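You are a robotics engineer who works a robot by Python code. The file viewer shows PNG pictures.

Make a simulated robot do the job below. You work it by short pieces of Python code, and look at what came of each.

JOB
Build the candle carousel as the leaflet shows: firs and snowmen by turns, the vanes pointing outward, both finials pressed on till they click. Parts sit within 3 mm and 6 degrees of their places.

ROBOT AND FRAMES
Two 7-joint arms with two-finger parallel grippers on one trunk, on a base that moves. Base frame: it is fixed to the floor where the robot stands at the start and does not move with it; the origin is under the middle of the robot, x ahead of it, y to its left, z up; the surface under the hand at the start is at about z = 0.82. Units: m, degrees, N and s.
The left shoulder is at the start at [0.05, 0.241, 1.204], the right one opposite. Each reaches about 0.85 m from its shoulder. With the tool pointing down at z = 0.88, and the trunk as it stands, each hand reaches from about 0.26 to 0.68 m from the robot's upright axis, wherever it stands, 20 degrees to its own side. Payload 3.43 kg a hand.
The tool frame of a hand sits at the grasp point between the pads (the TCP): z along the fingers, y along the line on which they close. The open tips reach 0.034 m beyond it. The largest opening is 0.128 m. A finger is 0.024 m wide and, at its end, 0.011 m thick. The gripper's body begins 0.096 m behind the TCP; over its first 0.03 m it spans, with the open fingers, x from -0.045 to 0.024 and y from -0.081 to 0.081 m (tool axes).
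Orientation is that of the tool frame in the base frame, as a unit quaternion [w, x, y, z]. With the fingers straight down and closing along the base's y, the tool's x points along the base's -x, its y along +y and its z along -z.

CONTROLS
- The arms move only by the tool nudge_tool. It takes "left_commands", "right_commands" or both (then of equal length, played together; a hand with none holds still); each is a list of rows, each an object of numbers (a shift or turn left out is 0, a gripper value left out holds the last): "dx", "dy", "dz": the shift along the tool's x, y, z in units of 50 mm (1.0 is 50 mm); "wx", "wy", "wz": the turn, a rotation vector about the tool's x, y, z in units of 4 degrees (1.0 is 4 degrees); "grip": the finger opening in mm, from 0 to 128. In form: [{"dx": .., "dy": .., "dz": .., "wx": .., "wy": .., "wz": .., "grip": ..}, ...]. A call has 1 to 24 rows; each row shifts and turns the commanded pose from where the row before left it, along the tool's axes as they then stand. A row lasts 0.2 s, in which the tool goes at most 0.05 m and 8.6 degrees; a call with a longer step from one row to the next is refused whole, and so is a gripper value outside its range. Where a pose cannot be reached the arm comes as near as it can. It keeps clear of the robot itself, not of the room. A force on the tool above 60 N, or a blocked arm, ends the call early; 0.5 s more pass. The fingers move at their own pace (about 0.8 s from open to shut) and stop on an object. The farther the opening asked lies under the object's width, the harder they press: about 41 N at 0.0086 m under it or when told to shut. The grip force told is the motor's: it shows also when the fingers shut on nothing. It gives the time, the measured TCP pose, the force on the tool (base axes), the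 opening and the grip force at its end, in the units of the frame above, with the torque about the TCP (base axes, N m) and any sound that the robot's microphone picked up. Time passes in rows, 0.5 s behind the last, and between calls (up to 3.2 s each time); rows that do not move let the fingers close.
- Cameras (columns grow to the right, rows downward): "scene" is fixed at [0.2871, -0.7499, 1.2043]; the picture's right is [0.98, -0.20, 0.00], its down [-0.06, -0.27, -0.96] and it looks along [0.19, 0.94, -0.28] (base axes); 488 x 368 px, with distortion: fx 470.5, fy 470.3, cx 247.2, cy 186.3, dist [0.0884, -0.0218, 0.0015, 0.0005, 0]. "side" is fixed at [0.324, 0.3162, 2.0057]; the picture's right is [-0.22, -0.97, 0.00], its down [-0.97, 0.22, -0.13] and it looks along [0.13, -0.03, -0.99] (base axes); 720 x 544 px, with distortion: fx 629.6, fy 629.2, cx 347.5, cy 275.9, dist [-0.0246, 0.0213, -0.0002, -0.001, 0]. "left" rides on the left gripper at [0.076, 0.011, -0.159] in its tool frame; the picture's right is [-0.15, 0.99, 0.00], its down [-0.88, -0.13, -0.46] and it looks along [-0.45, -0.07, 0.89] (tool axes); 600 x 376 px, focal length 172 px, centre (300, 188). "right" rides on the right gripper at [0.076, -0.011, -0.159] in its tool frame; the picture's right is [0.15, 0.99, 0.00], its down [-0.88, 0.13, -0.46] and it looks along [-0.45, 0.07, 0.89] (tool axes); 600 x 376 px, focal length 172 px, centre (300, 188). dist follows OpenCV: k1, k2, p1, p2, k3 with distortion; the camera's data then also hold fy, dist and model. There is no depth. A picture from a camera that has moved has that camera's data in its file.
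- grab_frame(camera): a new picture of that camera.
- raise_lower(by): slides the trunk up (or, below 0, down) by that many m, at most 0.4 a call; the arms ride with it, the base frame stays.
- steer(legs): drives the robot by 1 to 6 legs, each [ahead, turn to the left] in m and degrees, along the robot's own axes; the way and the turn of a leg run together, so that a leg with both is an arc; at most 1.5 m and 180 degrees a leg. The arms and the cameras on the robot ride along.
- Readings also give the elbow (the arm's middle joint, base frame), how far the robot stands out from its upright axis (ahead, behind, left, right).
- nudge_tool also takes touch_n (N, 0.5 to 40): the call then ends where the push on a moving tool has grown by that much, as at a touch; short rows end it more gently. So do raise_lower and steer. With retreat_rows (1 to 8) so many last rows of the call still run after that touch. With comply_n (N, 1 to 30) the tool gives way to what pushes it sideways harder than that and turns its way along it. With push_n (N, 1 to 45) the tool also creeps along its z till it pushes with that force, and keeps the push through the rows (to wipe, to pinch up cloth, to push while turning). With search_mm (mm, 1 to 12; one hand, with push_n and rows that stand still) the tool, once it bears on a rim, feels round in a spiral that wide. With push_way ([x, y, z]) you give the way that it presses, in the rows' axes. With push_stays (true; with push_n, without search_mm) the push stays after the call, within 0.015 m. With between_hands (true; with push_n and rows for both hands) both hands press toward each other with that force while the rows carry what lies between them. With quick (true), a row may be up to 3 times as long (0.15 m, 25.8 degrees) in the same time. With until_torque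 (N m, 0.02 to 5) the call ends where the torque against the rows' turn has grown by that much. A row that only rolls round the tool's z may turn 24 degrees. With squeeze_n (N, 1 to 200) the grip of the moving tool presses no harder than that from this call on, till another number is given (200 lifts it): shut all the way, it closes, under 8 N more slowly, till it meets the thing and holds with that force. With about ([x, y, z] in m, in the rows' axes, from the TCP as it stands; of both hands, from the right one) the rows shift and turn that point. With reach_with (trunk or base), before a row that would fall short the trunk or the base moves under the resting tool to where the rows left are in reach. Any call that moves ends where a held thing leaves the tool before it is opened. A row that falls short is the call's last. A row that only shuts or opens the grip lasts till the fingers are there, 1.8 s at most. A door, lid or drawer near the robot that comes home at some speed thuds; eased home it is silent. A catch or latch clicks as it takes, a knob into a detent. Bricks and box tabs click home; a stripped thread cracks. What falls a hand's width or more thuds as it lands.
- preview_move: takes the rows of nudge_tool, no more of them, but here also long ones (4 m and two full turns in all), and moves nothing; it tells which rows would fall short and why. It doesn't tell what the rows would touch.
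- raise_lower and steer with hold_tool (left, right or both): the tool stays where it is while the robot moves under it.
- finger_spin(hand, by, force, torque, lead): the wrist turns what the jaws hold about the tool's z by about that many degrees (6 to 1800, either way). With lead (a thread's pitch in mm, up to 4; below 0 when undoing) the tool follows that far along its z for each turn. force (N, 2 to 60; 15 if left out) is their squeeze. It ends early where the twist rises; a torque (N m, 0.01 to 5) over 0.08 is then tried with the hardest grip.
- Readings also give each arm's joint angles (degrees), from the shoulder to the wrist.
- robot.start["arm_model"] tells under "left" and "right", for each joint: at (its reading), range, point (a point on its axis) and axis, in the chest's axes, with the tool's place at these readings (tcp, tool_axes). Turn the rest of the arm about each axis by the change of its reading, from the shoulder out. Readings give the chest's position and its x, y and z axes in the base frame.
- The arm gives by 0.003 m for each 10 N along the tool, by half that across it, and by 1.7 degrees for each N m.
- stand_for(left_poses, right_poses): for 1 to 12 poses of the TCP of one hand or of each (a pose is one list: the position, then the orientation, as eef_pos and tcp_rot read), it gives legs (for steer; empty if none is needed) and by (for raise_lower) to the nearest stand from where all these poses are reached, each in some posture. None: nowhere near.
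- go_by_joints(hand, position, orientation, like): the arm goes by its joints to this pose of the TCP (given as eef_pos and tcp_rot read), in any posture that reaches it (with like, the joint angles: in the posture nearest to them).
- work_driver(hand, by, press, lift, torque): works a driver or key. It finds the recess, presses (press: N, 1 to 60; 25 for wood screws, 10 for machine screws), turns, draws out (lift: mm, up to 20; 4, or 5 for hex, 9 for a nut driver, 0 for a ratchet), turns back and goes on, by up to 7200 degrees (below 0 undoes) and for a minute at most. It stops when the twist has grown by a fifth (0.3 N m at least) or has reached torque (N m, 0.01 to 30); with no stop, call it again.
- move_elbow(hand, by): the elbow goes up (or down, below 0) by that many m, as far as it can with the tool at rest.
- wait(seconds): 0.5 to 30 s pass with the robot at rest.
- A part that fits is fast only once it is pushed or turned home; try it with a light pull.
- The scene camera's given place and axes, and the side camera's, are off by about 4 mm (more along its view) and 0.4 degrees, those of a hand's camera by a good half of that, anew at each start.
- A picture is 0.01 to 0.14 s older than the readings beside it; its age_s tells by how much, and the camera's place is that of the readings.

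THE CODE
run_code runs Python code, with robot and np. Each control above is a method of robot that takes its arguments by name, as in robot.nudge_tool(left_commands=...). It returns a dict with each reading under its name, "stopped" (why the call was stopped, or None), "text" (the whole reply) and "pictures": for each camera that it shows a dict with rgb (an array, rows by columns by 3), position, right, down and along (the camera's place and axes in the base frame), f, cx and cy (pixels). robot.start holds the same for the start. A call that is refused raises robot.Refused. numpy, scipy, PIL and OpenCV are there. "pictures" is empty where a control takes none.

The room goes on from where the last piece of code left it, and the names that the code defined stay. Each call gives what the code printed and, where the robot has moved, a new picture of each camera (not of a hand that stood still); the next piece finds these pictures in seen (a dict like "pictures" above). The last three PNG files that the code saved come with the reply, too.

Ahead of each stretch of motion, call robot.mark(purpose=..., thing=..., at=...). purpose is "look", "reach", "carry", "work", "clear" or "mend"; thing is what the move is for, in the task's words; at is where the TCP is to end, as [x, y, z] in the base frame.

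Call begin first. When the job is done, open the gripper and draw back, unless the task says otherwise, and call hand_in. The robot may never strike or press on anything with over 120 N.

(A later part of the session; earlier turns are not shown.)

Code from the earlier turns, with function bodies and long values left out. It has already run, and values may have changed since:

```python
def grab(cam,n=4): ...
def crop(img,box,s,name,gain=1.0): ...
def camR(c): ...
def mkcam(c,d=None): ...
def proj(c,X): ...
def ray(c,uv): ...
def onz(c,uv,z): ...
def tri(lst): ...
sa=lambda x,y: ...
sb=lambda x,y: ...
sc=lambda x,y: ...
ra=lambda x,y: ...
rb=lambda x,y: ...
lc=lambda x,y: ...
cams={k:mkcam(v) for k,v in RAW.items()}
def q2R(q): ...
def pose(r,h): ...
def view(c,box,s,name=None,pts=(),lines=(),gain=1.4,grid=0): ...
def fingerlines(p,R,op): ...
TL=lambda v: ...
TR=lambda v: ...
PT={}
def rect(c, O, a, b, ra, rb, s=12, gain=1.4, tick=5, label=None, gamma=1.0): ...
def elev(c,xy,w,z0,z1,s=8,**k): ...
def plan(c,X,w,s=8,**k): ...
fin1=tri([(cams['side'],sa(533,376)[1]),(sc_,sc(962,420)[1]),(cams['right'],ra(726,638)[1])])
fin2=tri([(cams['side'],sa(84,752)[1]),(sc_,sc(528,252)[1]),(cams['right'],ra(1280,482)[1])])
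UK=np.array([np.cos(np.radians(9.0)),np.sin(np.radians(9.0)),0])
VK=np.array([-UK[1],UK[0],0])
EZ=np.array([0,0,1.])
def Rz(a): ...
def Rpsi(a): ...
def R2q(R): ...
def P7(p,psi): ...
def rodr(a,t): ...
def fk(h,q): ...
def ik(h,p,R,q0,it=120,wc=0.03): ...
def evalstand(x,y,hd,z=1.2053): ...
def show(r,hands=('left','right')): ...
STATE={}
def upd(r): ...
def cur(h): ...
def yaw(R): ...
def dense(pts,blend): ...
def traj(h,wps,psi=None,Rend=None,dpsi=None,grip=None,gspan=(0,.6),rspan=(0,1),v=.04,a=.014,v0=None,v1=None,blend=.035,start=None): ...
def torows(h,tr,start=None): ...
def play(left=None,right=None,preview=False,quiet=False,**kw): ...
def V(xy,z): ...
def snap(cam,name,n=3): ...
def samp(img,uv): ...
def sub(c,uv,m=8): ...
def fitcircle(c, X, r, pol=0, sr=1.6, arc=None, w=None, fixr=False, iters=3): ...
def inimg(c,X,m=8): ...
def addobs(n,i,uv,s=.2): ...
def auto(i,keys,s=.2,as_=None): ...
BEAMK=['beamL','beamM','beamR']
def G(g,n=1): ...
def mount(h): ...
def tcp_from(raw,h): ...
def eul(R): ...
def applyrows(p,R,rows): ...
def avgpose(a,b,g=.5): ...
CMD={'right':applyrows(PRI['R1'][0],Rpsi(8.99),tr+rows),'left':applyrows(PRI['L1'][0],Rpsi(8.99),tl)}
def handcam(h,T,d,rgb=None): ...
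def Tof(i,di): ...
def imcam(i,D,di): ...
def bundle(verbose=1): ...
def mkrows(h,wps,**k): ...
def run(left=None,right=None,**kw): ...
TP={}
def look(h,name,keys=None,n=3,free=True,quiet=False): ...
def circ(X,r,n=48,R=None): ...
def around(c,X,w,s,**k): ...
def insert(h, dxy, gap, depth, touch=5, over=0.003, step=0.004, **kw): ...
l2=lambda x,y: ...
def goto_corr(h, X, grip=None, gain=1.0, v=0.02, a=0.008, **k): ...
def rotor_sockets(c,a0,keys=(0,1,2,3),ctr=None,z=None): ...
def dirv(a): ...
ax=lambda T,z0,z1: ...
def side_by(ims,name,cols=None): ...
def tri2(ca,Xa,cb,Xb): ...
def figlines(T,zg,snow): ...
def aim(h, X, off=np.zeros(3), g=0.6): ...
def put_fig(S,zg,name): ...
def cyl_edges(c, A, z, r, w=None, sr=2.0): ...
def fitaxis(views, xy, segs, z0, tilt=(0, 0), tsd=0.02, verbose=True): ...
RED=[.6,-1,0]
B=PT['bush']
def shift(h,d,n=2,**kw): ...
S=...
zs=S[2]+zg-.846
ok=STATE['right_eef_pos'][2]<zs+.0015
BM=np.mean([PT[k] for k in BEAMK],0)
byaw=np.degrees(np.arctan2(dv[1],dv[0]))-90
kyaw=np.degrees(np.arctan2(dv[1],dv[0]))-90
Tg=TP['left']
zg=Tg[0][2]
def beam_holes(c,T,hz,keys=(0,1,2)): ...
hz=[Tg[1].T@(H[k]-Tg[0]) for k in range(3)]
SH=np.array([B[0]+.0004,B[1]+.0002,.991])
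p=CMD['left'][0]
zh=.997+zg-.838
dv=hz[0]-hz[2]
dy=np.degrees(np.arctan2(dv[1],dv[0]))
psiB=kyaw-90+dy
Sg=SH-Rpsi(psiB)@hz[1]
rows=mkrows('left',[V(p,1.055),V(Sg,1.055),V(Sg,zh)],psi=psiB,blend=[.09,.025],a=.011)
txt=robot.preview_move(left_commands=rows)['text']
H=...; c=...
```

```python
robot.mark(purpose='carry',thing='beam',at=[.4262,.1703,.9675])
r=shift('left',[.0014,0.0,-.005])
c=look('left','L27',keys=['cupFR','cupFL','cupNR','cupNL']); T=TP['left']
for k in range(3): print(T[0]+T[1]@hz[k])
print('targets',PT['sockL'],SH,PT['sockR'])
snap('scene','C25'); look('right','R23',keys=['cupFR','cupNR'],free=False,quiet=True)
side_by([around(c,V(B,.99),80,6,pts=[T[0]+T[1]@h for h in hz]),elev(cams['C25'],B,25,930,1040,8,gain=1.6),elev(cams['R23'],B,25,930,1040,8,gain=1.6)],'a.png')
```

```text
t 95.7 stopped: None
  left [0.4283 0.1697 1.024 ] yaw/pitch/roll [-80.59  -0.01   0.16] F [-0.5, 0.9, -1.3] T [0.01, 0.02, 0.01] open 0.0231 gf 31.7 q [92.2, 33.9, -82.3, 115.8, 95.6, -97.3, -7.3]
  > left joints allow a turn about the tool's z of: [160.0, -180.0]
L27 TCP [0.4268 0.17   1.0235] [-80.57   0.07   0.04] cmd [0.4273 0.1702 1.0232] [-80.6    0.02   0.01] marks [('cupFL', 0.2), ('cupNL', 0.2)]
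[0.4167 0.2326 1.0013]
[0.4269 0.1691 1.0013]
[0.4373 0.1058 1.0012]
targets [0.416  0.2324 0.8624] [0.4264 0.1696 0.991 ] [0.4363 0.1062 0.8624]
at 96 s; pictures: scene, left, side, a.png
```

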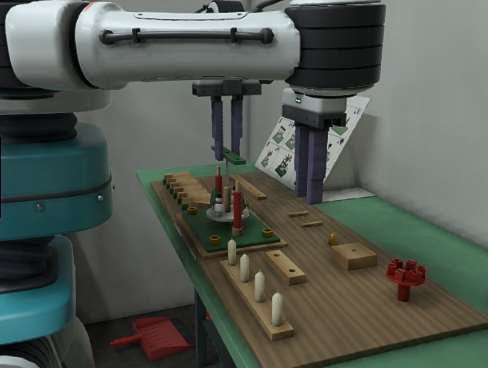

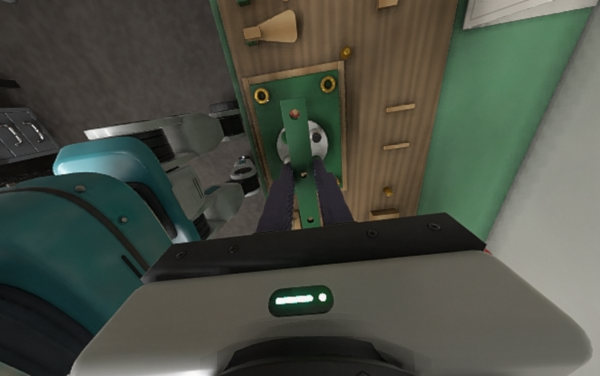

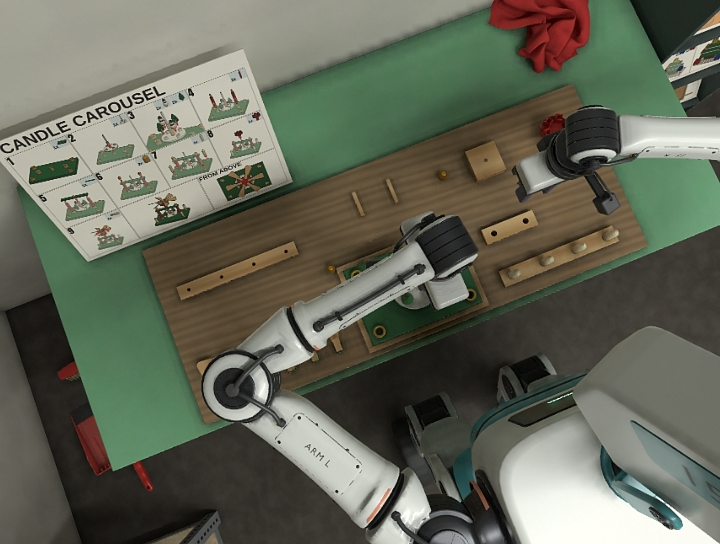

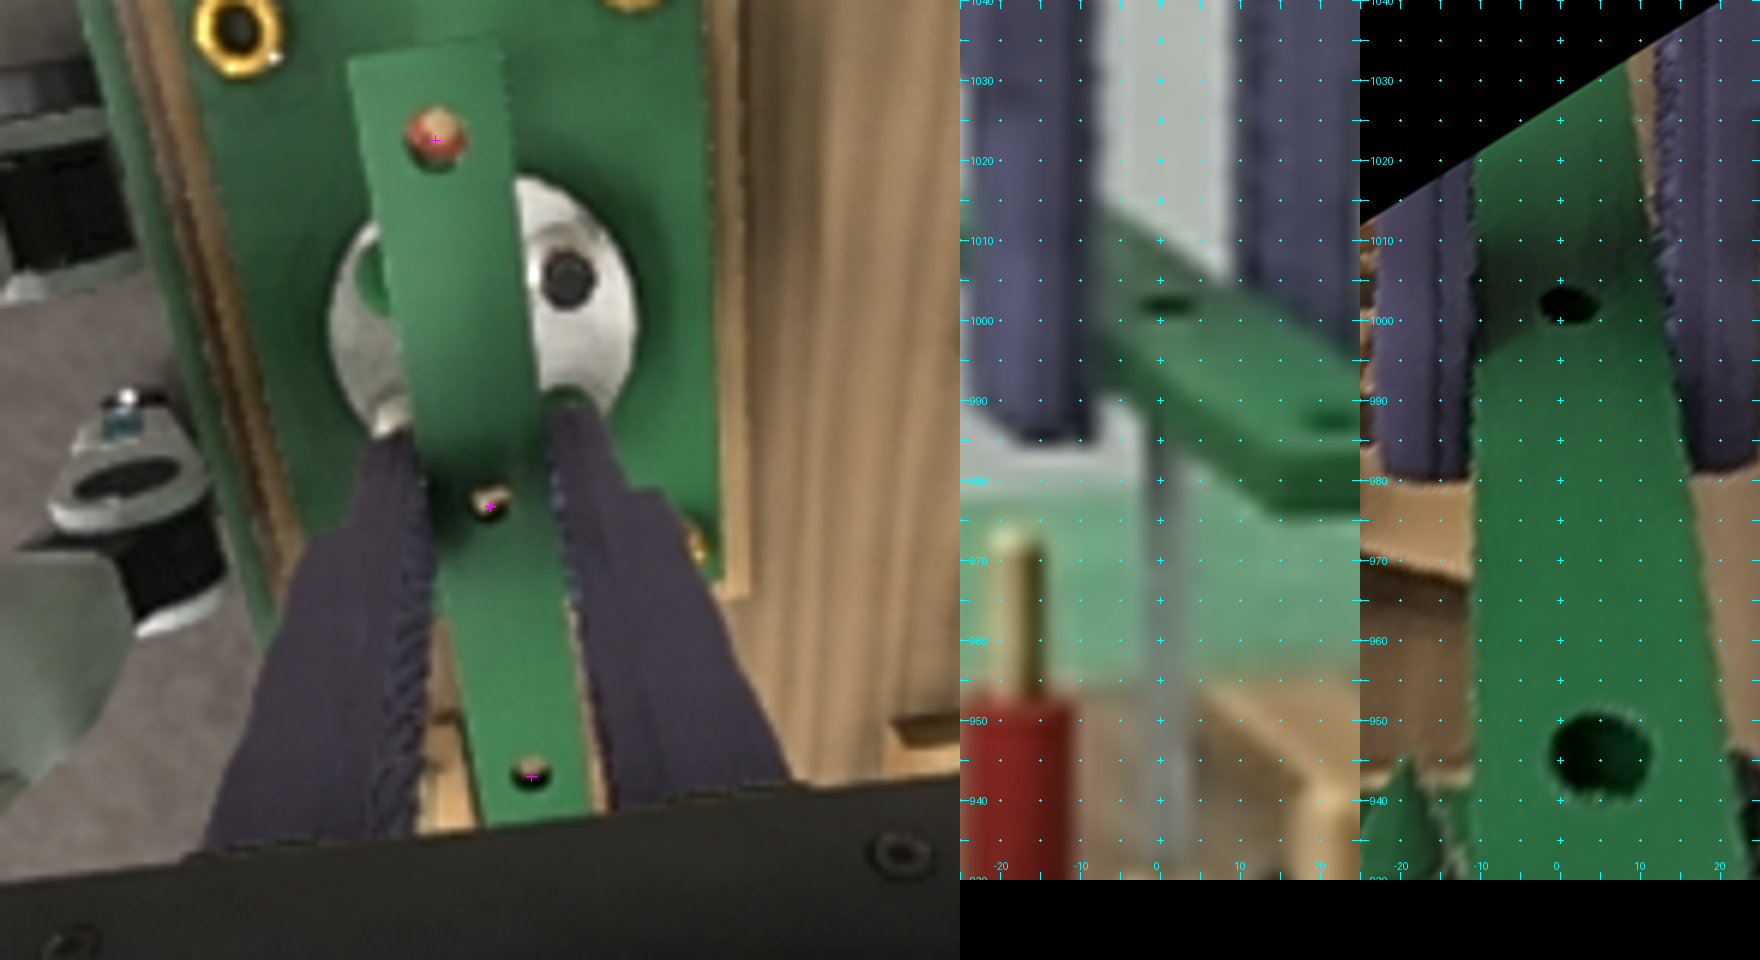

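```python
p,R=CMD['left']; tr=[(p+np.array([-.0007,.0002,0])*k/7-EZ*.033*k/7,R,None) for k in range(1,8)]
r=run(left=torows('left',tr,start=(p,R)),touch_n=5)
c=look('left','L28',keys=['cupFR','cupFL','cupNR','cupNL']); T=TP['left']
for k in range(3): print(T[0]+T[1]@hz[k])
print('targets',PT['sockL'],SH,PT['sockR'])
snap('scene','C26'); look('right','R24',keys=['cupFR','cupNR'],free=False,quiet=True)
side_by([around(c,V(B,.96),80,6,pts=[T[0]+T[1]@h for h in hz]),elev(cams['C26'],PT['sockR'],25,920,1000,9,gain=1.6),elev(cams['R24'],PT['sockR'],25,920,1000,9,gain=1.6)],'a.png')
plan(c,V(PT['sockL'],.9575),12,25).save('b.png')
```

```text
t 97.5 stopped: None
  left [0.4268 0.1708 0.9904] yaw/pitch/roll [-80.67   0.09  -0.07] F [-0.2, -0.4, 0.0] T [0.01, 0.05, -0.01] open 0.0231 gf 32.0 q [89.2, 34.4, -85.6, 116.6, 91.2, -93.9, -7.4]
  > left joints allow a turn about the tool's z of: [160.0, -180.0]
L28 TCP [0.4264 0.17   0.9904] [-80.68   0.07  -0.11] cmd [0.4265 0.1704 0.9903] [-80.6    0.04   0.01] marks [('cupFL', 0.2), ('cupNL', 0.1)]
[0.4164 0.2326 0.9682]
[0.4265 0.1691 0.9682]
[0.4368 0.1057 0.9681]
targets [0.416  0.2324 0.8624] [0.4264 0.1696 0.991 ] [0.4363 0.1062 0.8624]
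at 97 s; pictures: scene, left, side, a.png, b.png
```

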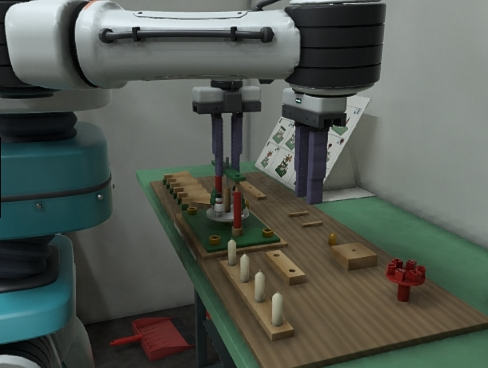

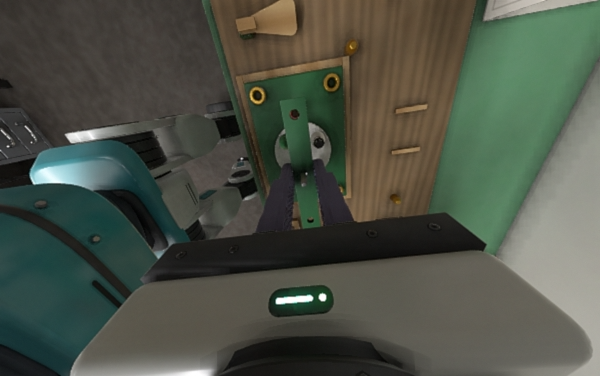

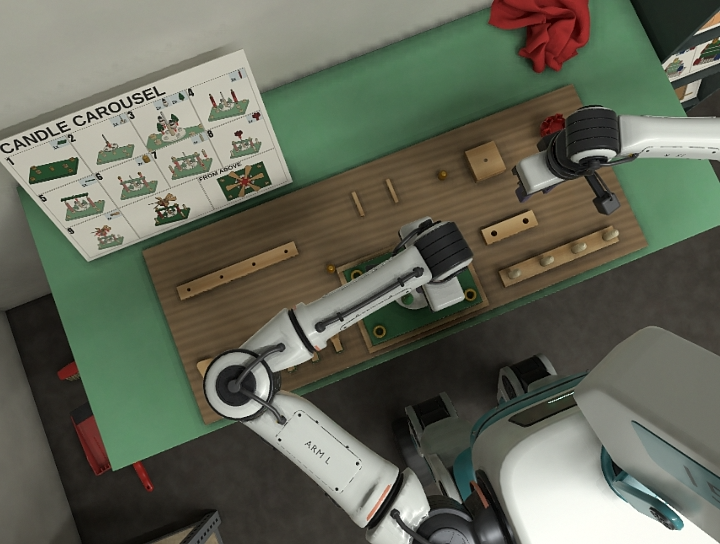

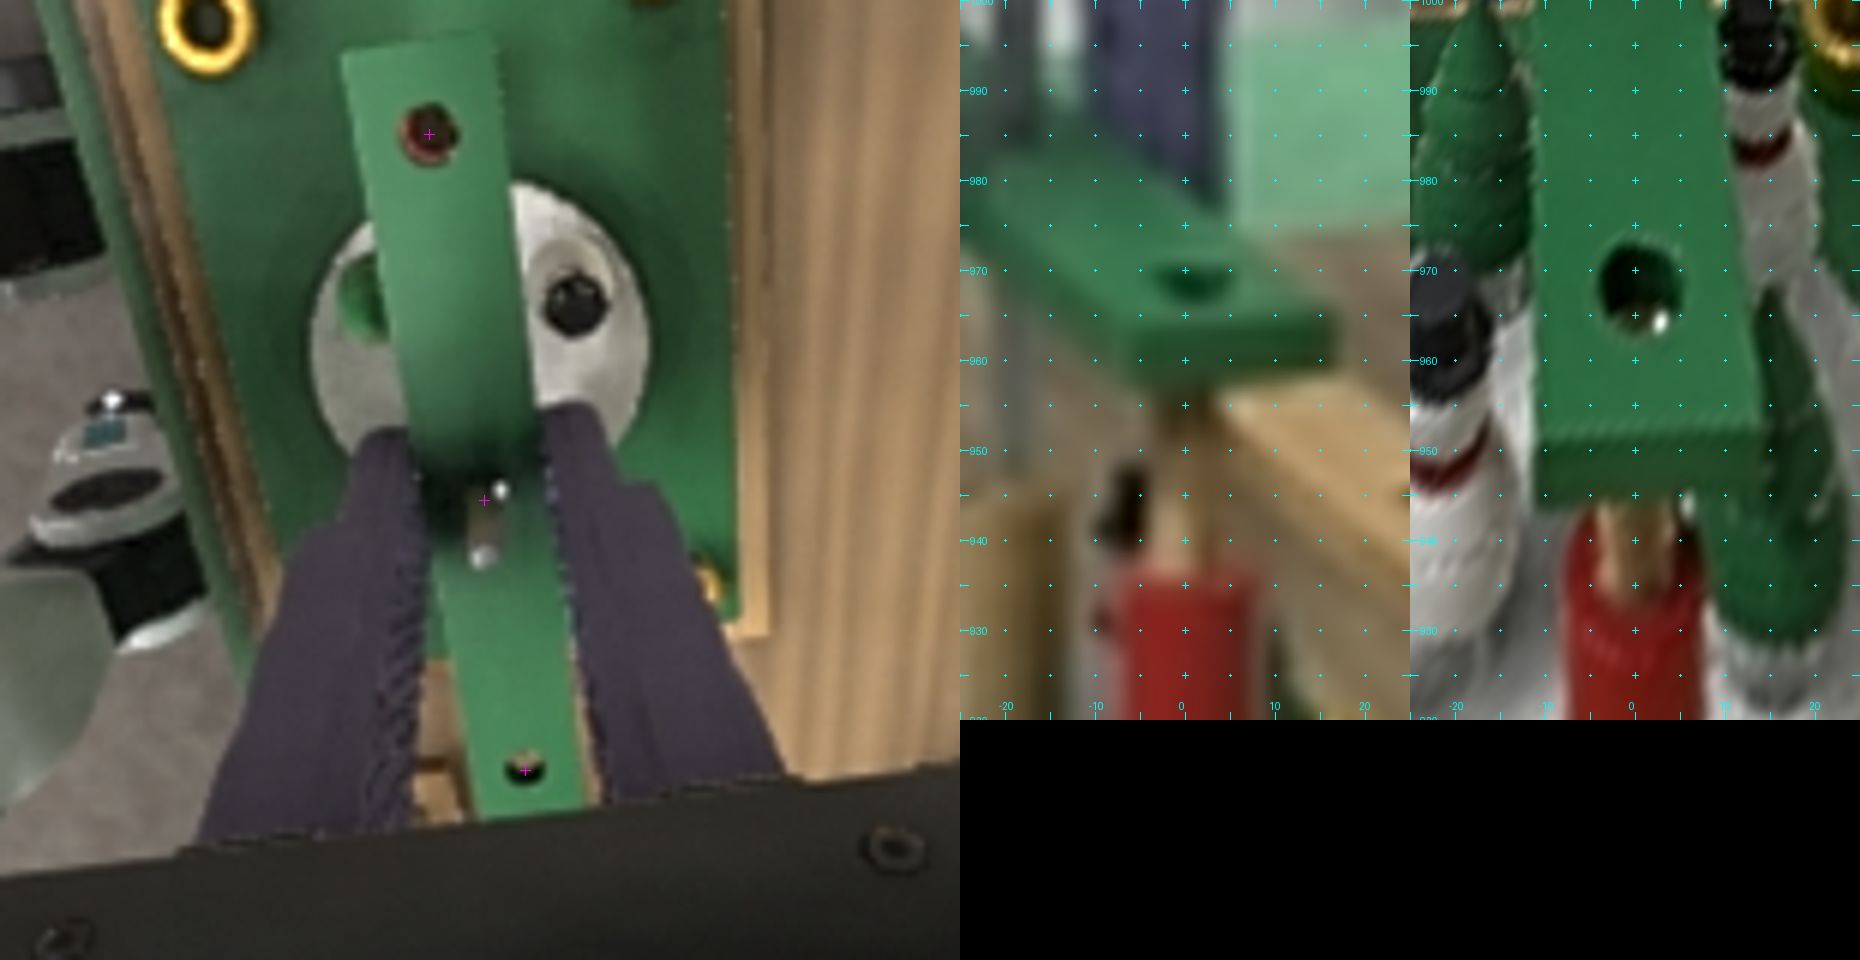

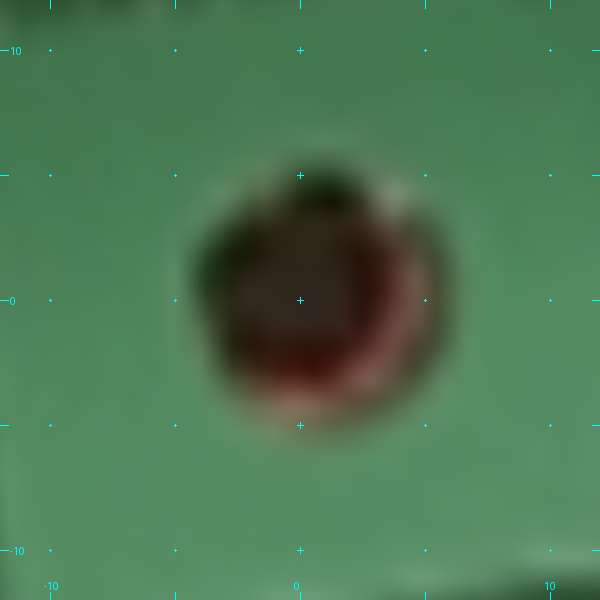

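```python
r=insert('left',[-.0004,.0001],.0026,.0205,touch=8,over=.003,step=.004)
c=look('left','L29',keys=['cupFR','cupFL','cupNR','cupNL'],free=False); T=TP['left']
snap('scene','C27'); look('right','R25',keys=['cupFR','cupNR'],free=False,quiet=True)
side_by([around(c,V(B,.95),80,5),elev(cams['C27'],B,40,910,1000,7,gain=1.6),elev(cams['R25'],PT['sockR'],25,920,1000,8,gain=1.6)],'a.png')
# finials
FIN={'R':fin1[:2].copy(),'L':fin2[:2].copy()}
YEL=[0,0,-1]
side_by([elev(cams[i],FIN['R'],14,820,865,14,gain=1.8,label=i) for i in('C27','R3','L7','L20')]+[elev(cams[i],FIN['L'],14,820,865,14,gain=1.8,label=i) for i in('L17','L11','L24','R3')],'b.png',4)
```

```text
t 99.4 stopped: None
  left [0.4253 0.1693 0.9661] yaw/pitch/roll [-80.76   0.06   0.25] F [1.2, 0.5, 7.5] T [0.06, -0.01, -0.03] open 0.0231 gf 31.8 q [86.6, 34.6, -87.4, 117.0, 87.7, -91.9, -7.4]
  > left joints allow a turn about the tool's z of: [160.0, -180.0]
  went down 24.3 mm (seat expected at 23.1)
L29 TCP [0.4256 0.1697 0.9658] [-80.71   0.09   0.19] cmd [0.4261 0.1704 0.9642] [-80.63   0.05  -0.03] marks [('cupFL', 0.1), ('cupNL', 0.0)]
at 99 s; pictures: scene, left, side, a.png, b.png
```

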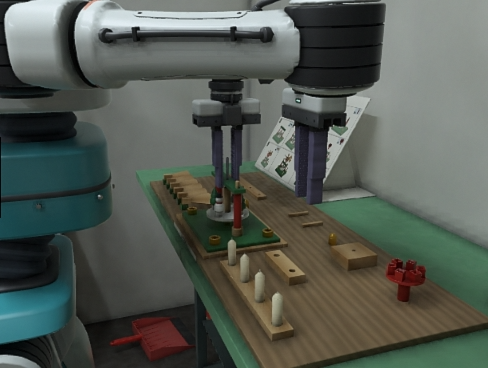

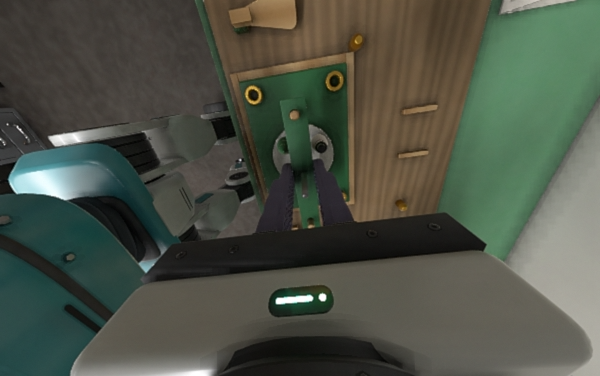

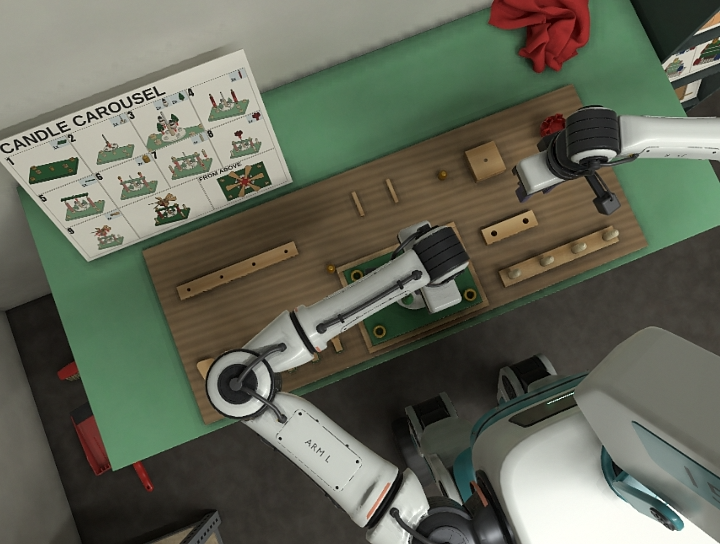

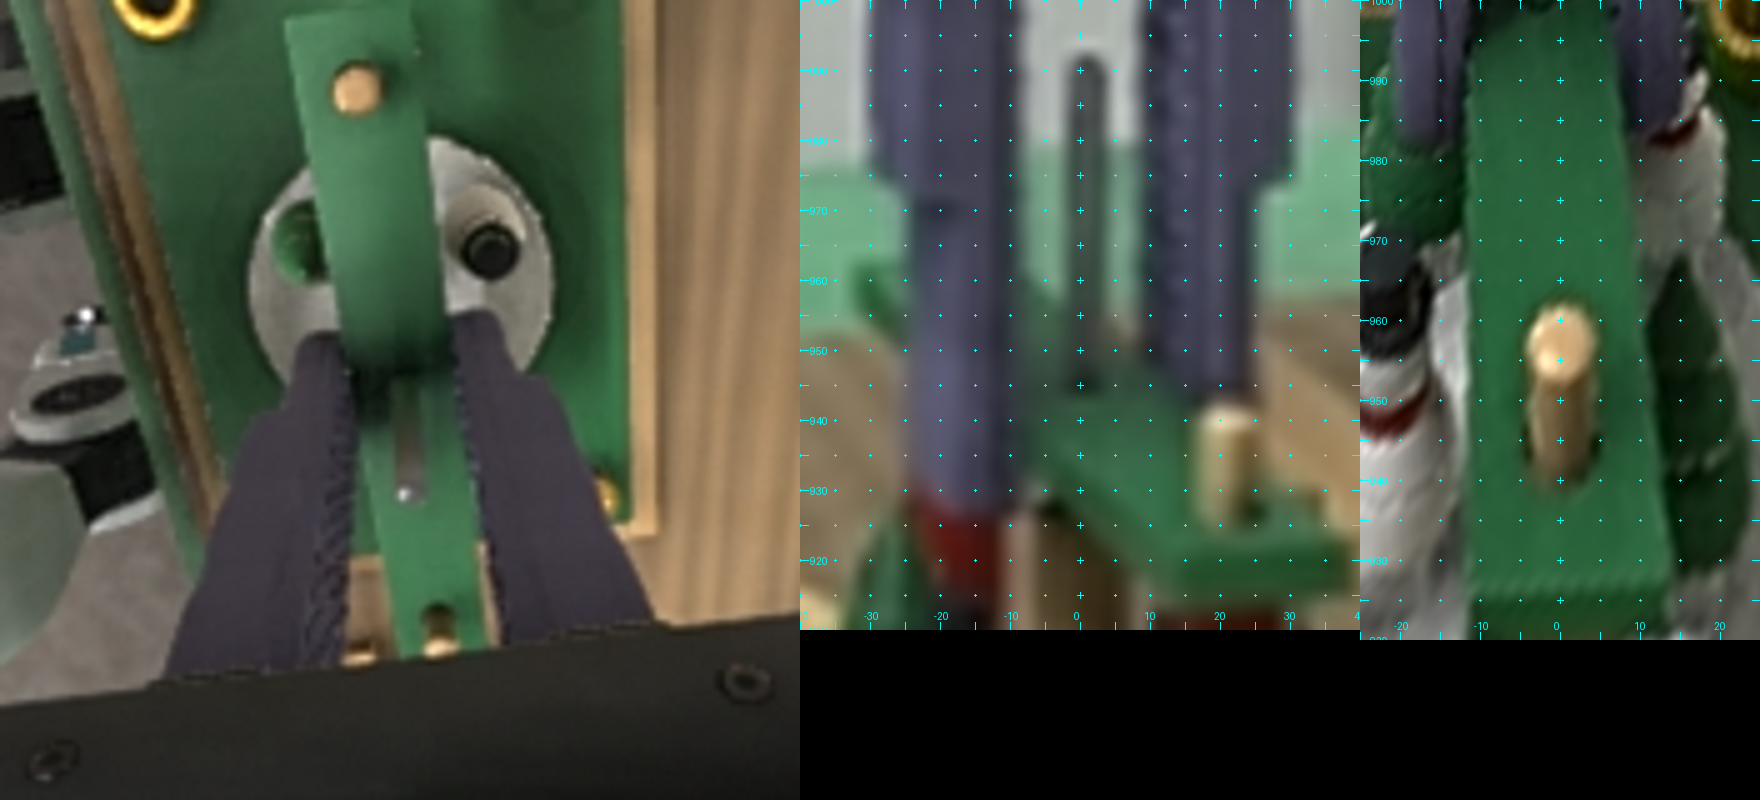

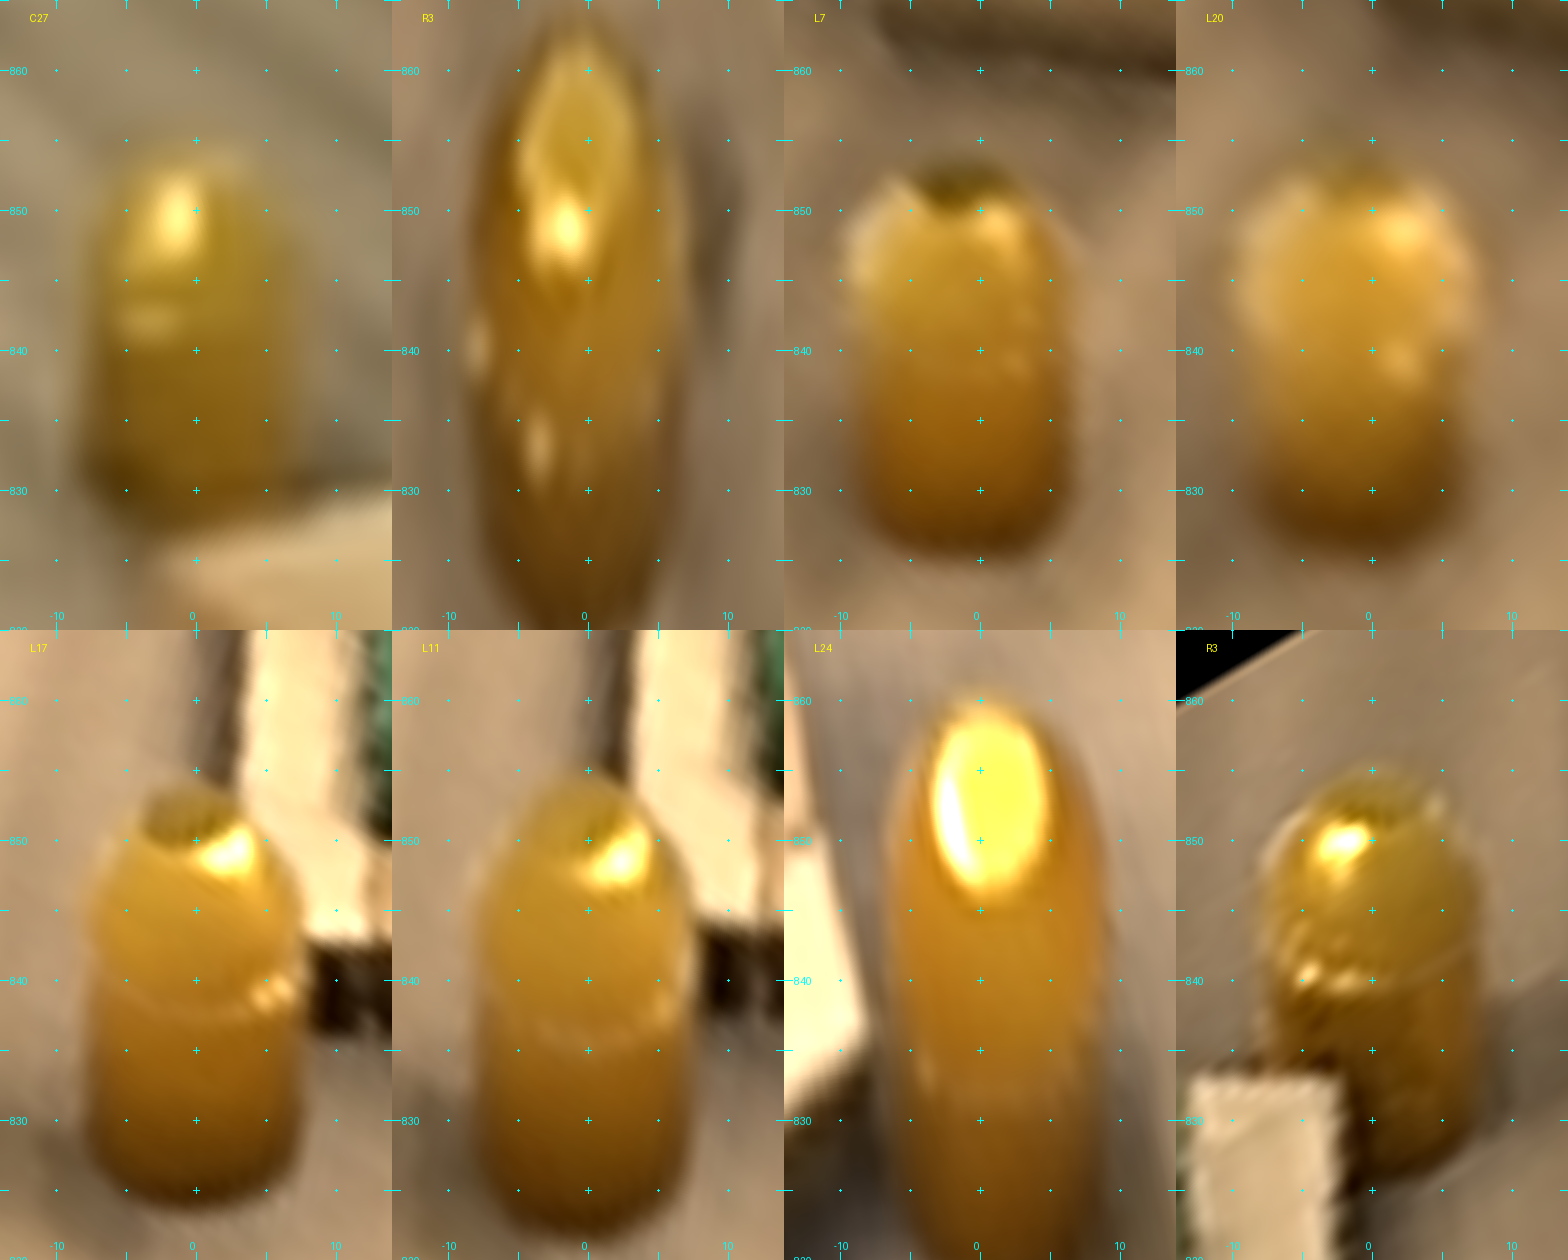

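```python
GOLD=[.45,0,-1]
for k,vs in(('L',['L17','L11','L24','L8','L4','L29','R4','R17']),('R',['R3','R2','L7','L20','L29','L8','R4'])):
    x=fitaxis(vs,FIN[k],[(np.arange(.836,.8451,.002),.0077,GOLD)],.84,tsd=1e-4); FIN[k]=x[:2]
F=FIN['L']; psiF=-116.
toff=np.array([-.002,0,0]) # finial 2 mm toward the frame side of the pads
Fg=V(F,0)-Rpsi(psiF)@toff
p=CMD['left'][0]
rows=G(36)+mkrows('left',[V(p,1.045),V(Fg+[-.01,-.02,0],1.03),V(Fg,.96),V(Fg,.893)],psi=psiF,blend=[.014,.05,.03],rspan=(.25,.85),grip=30,gspan=(.45,1),a=.012)
txt=robot.preview_move(left_commands=rows)['text']; print(txt,len(rows))
if 'every row' in txt:
    robot.mark(purpose='clear',thing='beam',at=V(Fg,.893).tolist())
    r=run(left=rows)
    c=look('left','L30',keys=['cupFL','cupFR','cupNL']); T=TP['left']
    a=around(c,V(F,.85),40,10,lines=[circ(V(F,.8315),.0077),circ(V(F,.844),.0077),circ(V(F,.852),.004)]+fingerlines(V(Fg,.8695),Rpsi(psiF),.0155)[0::3]+fingerlines(V(Fg,.8695),Rpsi(psiF),.030)[0::3])
    snap('scene','C28'); snap('side','S12'); look('right','R26',keys=['cupFR','cupNR'],free=False,quiet=True)
    side_by([a,elev(cams['C28'],B,45,850,1000,5.5,gain=1.6),around(cams['R26'],V(B,.93),50,6)],'a.png')
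```

```text
axis at z=0.840 [0.4924 0.3108] tilt deg [0. 0.] {'L17': (3, 0.18, 7.2), 'L11': (5, -0.11, 7.3), 'L24': (3, 0.02, 7.7), 'L8': (5, 0.19, 7.1), 'L4': (5, -0.04, 7.2), 'R4': (4, -0.13, 6.6)}
axis at z=0.840 [0.6213 0.0629] tilt deg [-0.  0.] {'R3': (5, -0.05, 6.9), 'L7': (5, -0.08, 7.3), 'L20': (3, 0.24, 7.1), 'L29': (4, 0.12, 7.0), 'L8': (5, 0.0, 7.2), 'R4': (1, -0.82, 7.4)}
every row is in reach 13
t 103.3 stopped: None
  left [0.4945 0.3112 0.8926] yaw/pitch/roll [-116.15    0.04    0.16] F [0.3, -0.3, 0.5] T [0.07, 0.0, -0.01] open 0.0303 gf 0.1 q [78.5, 48.4, -88.7, 100.2, 81.1, -84.1, -72.9]
  > left joints allow a turn about the tool's z of: [100.0, -260.0]
L30 TCP [0.4938 0.312  0.893 ] [-116.18    0.04    0.09] cmd [0.4935 0.3124 0.8929] [-116.02    0.01    0.02] marks [('cupFL', 0.2)]
at 103 s; pictures: scene, left, side, a.png
```

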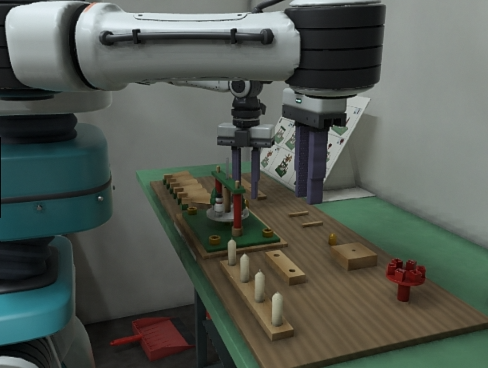

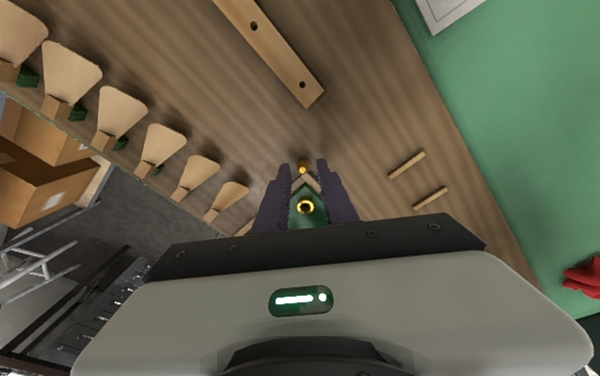

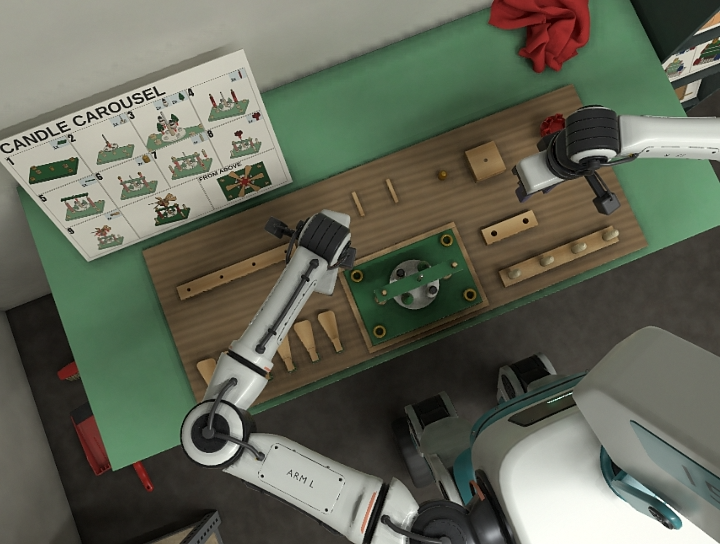

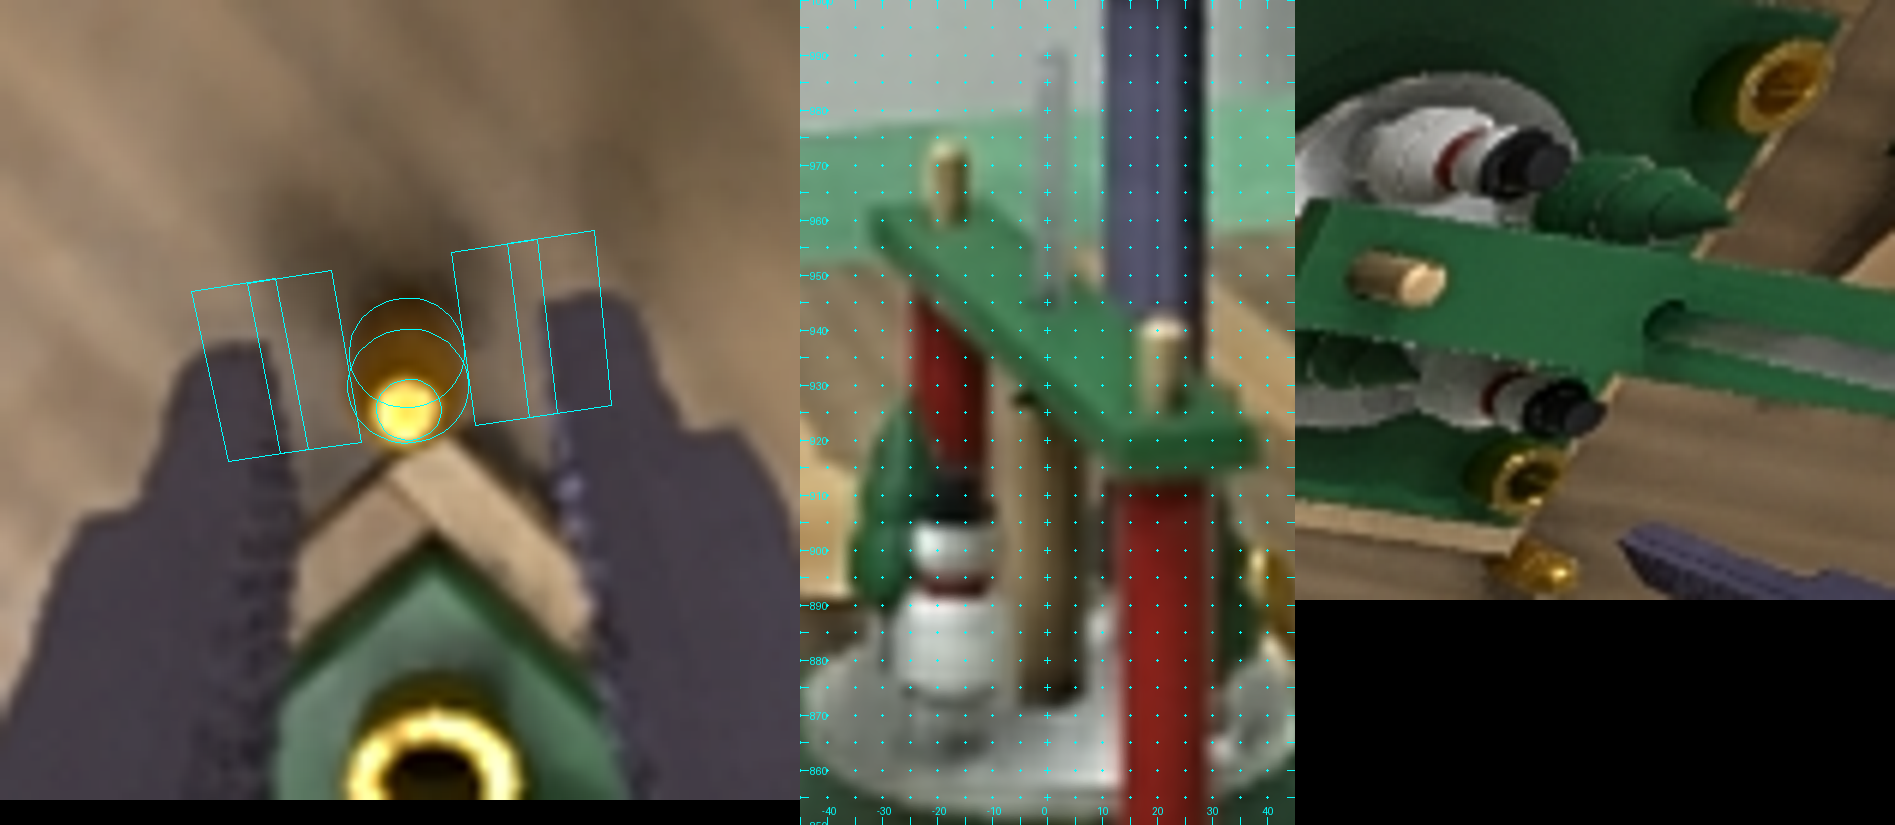

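```python
robot.mark(purpose='reach',thing='finial',at=V(Fg,.8695).tolist())
r=run(left=goto_corr('left',V(Fg,.8695),gain=.6)+G(0),squeeze_n=45)
c=look('left','L31',keys=['cupFL'],free=False); Tg=TP['left']; zg=Tg[0][2]
assert .012<STATE['left_opening']<.017
def fin_in_hand(c,T,zg,off):
    X=T[0]+T[1]@[off[0],0,zg-.852]
    return [circ(T[0]+T[1]@[off[0],off[1],zg-z],r) for z,r in((.8315,.0075),(.844,.0075),(.852,.004))]
offg=Tg[1].T@(V(F,.8315)-Tg[0]); print(offg); offg[1]=.0002
a=around(c,V(F,.85),25,14,lines=fin_in_hand(c,Tg,zg,offg)+fingerlines(*Tg,.015))
p=CMD['left'][0]; S=V(PT['sockL'],.9575); Sg=S-Rpsi(psiF)@offg; zh=Sg[2]+.006
rows=mkrows('left',[V(p,1.03),V(Sg,1.03),V(Sg,zh)],psi=psiF,blend=[.045,.022],a=.011)
robot.mark(purpose='carry',thing='finial',at=V(Sg,zh).tolist())
r=run(left=rows)
c=look('left','L32',keys=['cupFL','cupNL','cupFR','cupNR']); T=TP['left']; tip=T[0]+T[1]@offg; print('finial',tip,'peg',S)
snap('scene','C29'); look('right','R27',keys=['cupFR','cupNR'],free=False,quiet=True)
side_by([a,around(c,S,25,14,lines=fin_in_hand(c,T,zg,offg)+[circ(S,.004),circ(V(S,.9445),.0045)]),elev(cams['C29'],S,20,935,995,11,gain=1.6),elev(cams['R27'],S,20,935,995,11,gain=1.6)],'a.png',2)
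```

```text
t 104.9 stopped: None
  left [0.4925 0.3106 0.8699] yaw/pitch/roll [-116.15    0.07    0.32] F [-0.2, 0.4, -0.3] T [0.0, -0.03, 0.0] open 0.0148 gf 40.4 q [76.1, 47.9, -89.6, 99.2, 79.0, -81.7, -73.0]
  > left joints allow a turn about the tool's z of: [100.0, -250.0]
L31 TCP [0.4926 0.3112 0.8696] [-116.2     0.05    0.22] cmd [0.4932 0.3123 0.8695] [-116.08    0.02    0.08] marks [('cupFL', 0.1)]
[-0.0005 -0.0002  0.0381]
t 107.3 stopped: None
  left [0.4151 0.232  1.0016] yaw/pitch/roll [-116.15   -0.13   -0.22] F [0.4, -0.3, 0.0] T [0.0, 0.03, -0.01] open 0.0148 gf 41.1 q [88.6, 46.4, -82.5, 120.9, 92.7, -96.2, -50.5]
  > left joints allow a turn about the tool's z of: [120.0, -220.0]
L32 TCP [0.4156 0.2327 1.0021] [-116.1    -0.09   -0.24] cmd [0.4159 0.2328 1.0016] [-116.02   -0.02   -0.03] marks [('cupFL', 0.3), ('cupNL', 0.1), ('cupFR', 0.1)]
finial [0.4154 0.2322 0.964 ] peg [0.416  0.2324 0.9575]
at 107 s; pictures: scene, left, side, a.png
```

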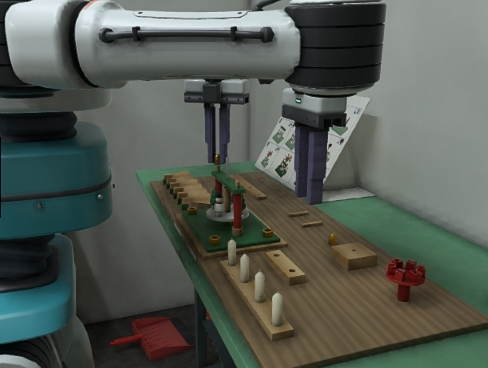

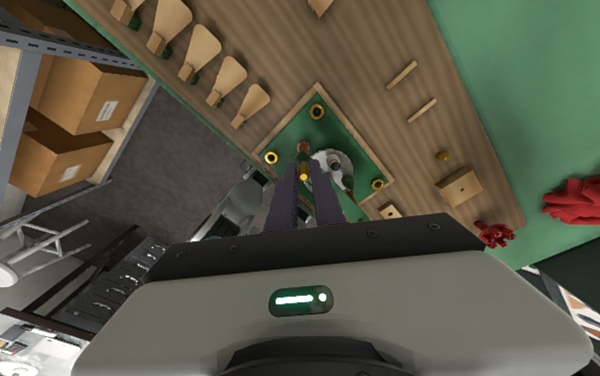

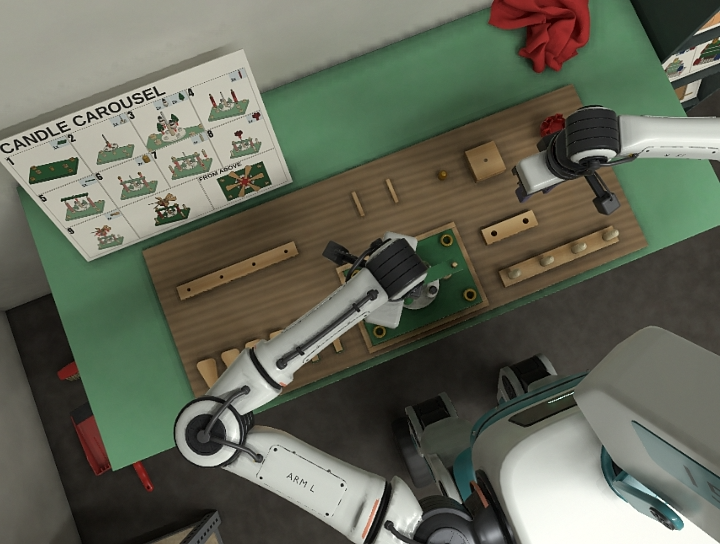

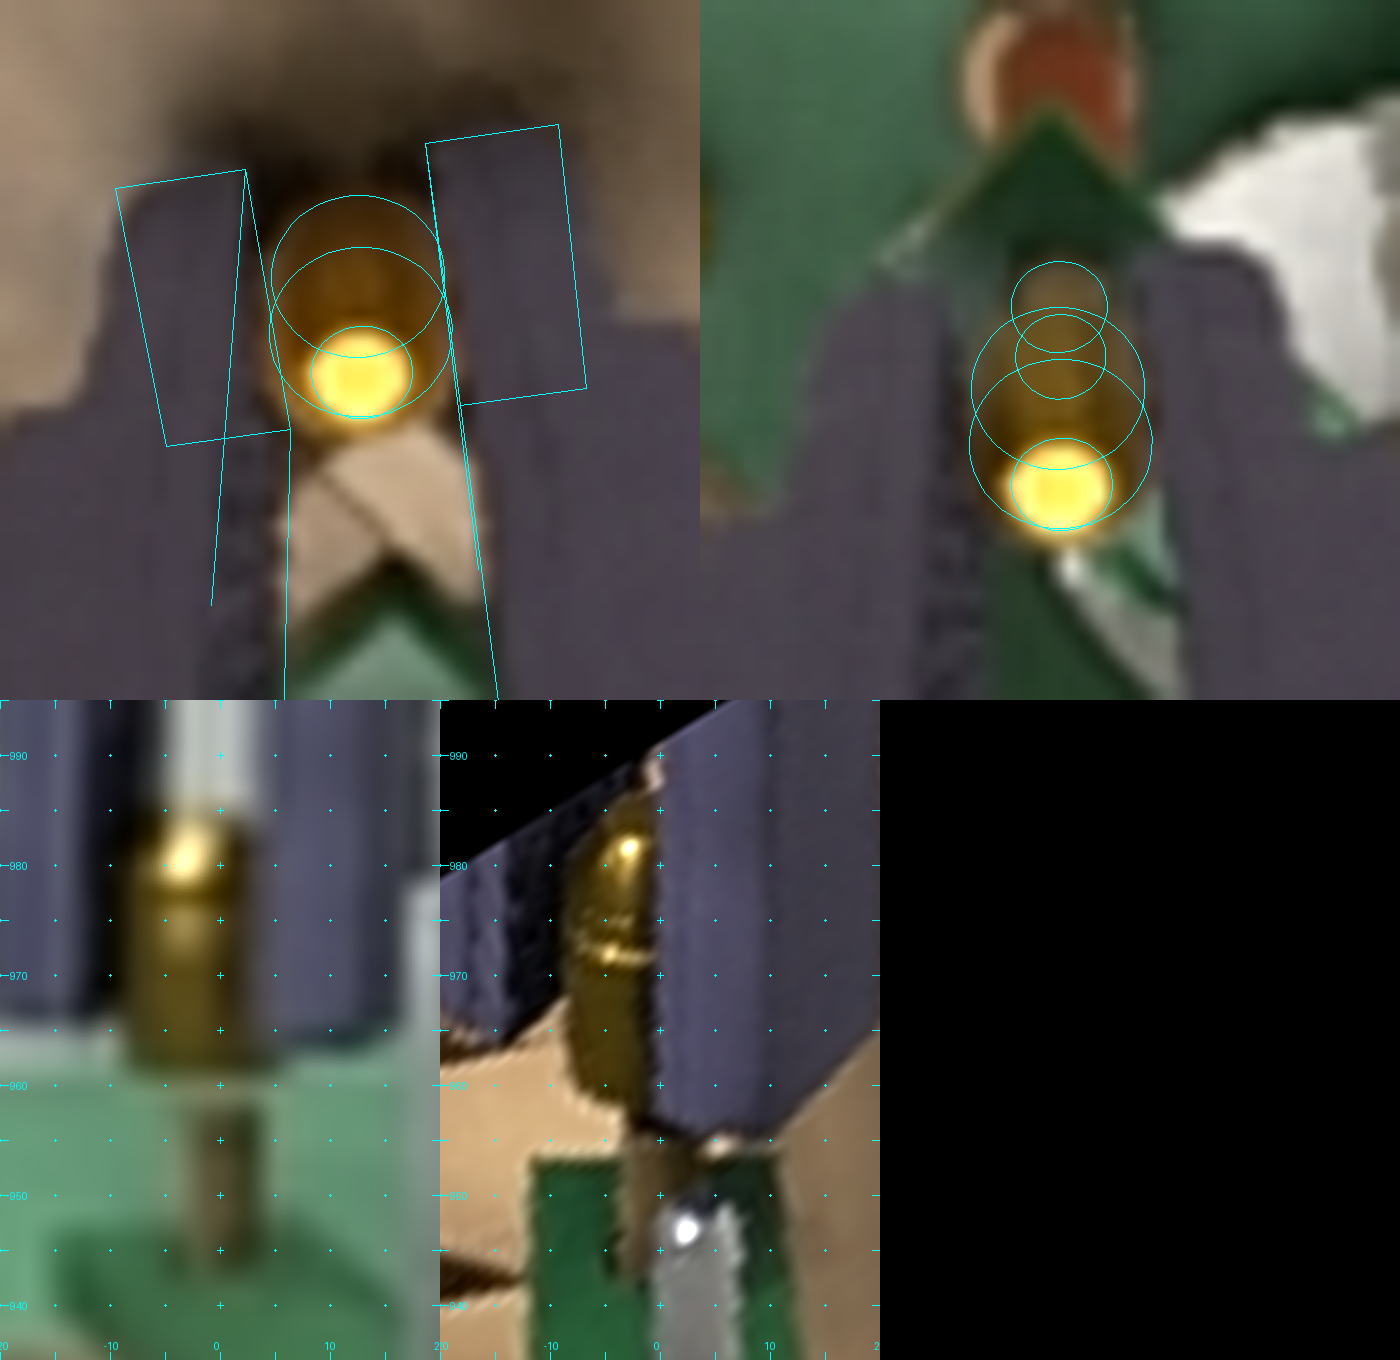

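```python
zs=.9445+zg-.8315
robot.mark(purpose='carry',thing='finial',at=V(Sg,zs).tolist())
r=insert('left',[.0008,.0003],.0065,.013,touch=6,over=.001,step=.003)
c=look('left','L33',keys=['cupFL','cupNL','cupFR','cupNR'],free=False); T=TP['left']; print('finial',T[0]+T[1]@offg)
snap('scene','C30'); look('right','R28',keys=['cupFR','cupNR'],free=False,quiet=True)
side_by([around(c,S,25,13,lines=fin_in_hand(c,T,zg,offg)),elev(cams['C30'],S,20,925,985,11,gain=1.6),elev(cams['R28'],S,20,925,985,11,gain=1.6)],'a.png')
```

```text
t 109.4 stopped: stopped in row 7 (left hand): the force on the tool changed by as much as was asked; the commanded pose now lies on the row's line, as far along as the tool got
  left [0.4167 0.2323 0.9848] yaw/pitch/roll [-116.15   -0.01   -0.41] F [0.1, -0.4, 0.9] T [0.09, 0.06, 0.01] open 0.0147 gf 41.1 q [86.6, 46.3, -83.7, 120.6, 90.2, -94.8, -50.9]
  > left joints allow a turn about the tool's z of: [120.0, -220.0]
  > heard: snap
  > stopped in row 7 (left hand): the force on the tool changed by as much as was asked; the commanded pose now lies on the row's line, as far along as the tool got
  went down 17.3 mm (seat expected at 19.5)
L33 TCP [0.4171 0.2329 0.9848] [-116.11   -0.01   -0.38] cmd [0.4166 0.2328 0.9848] [-116.08   -0.03   -0.19] marks [('cupFL', 0.1), ('cupNL', 0.1), ('cupFR', 0.1)]
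finial [0.4169 0.2325 0.9467]
at 109 s; pictures: scene, left, side, a.png
```

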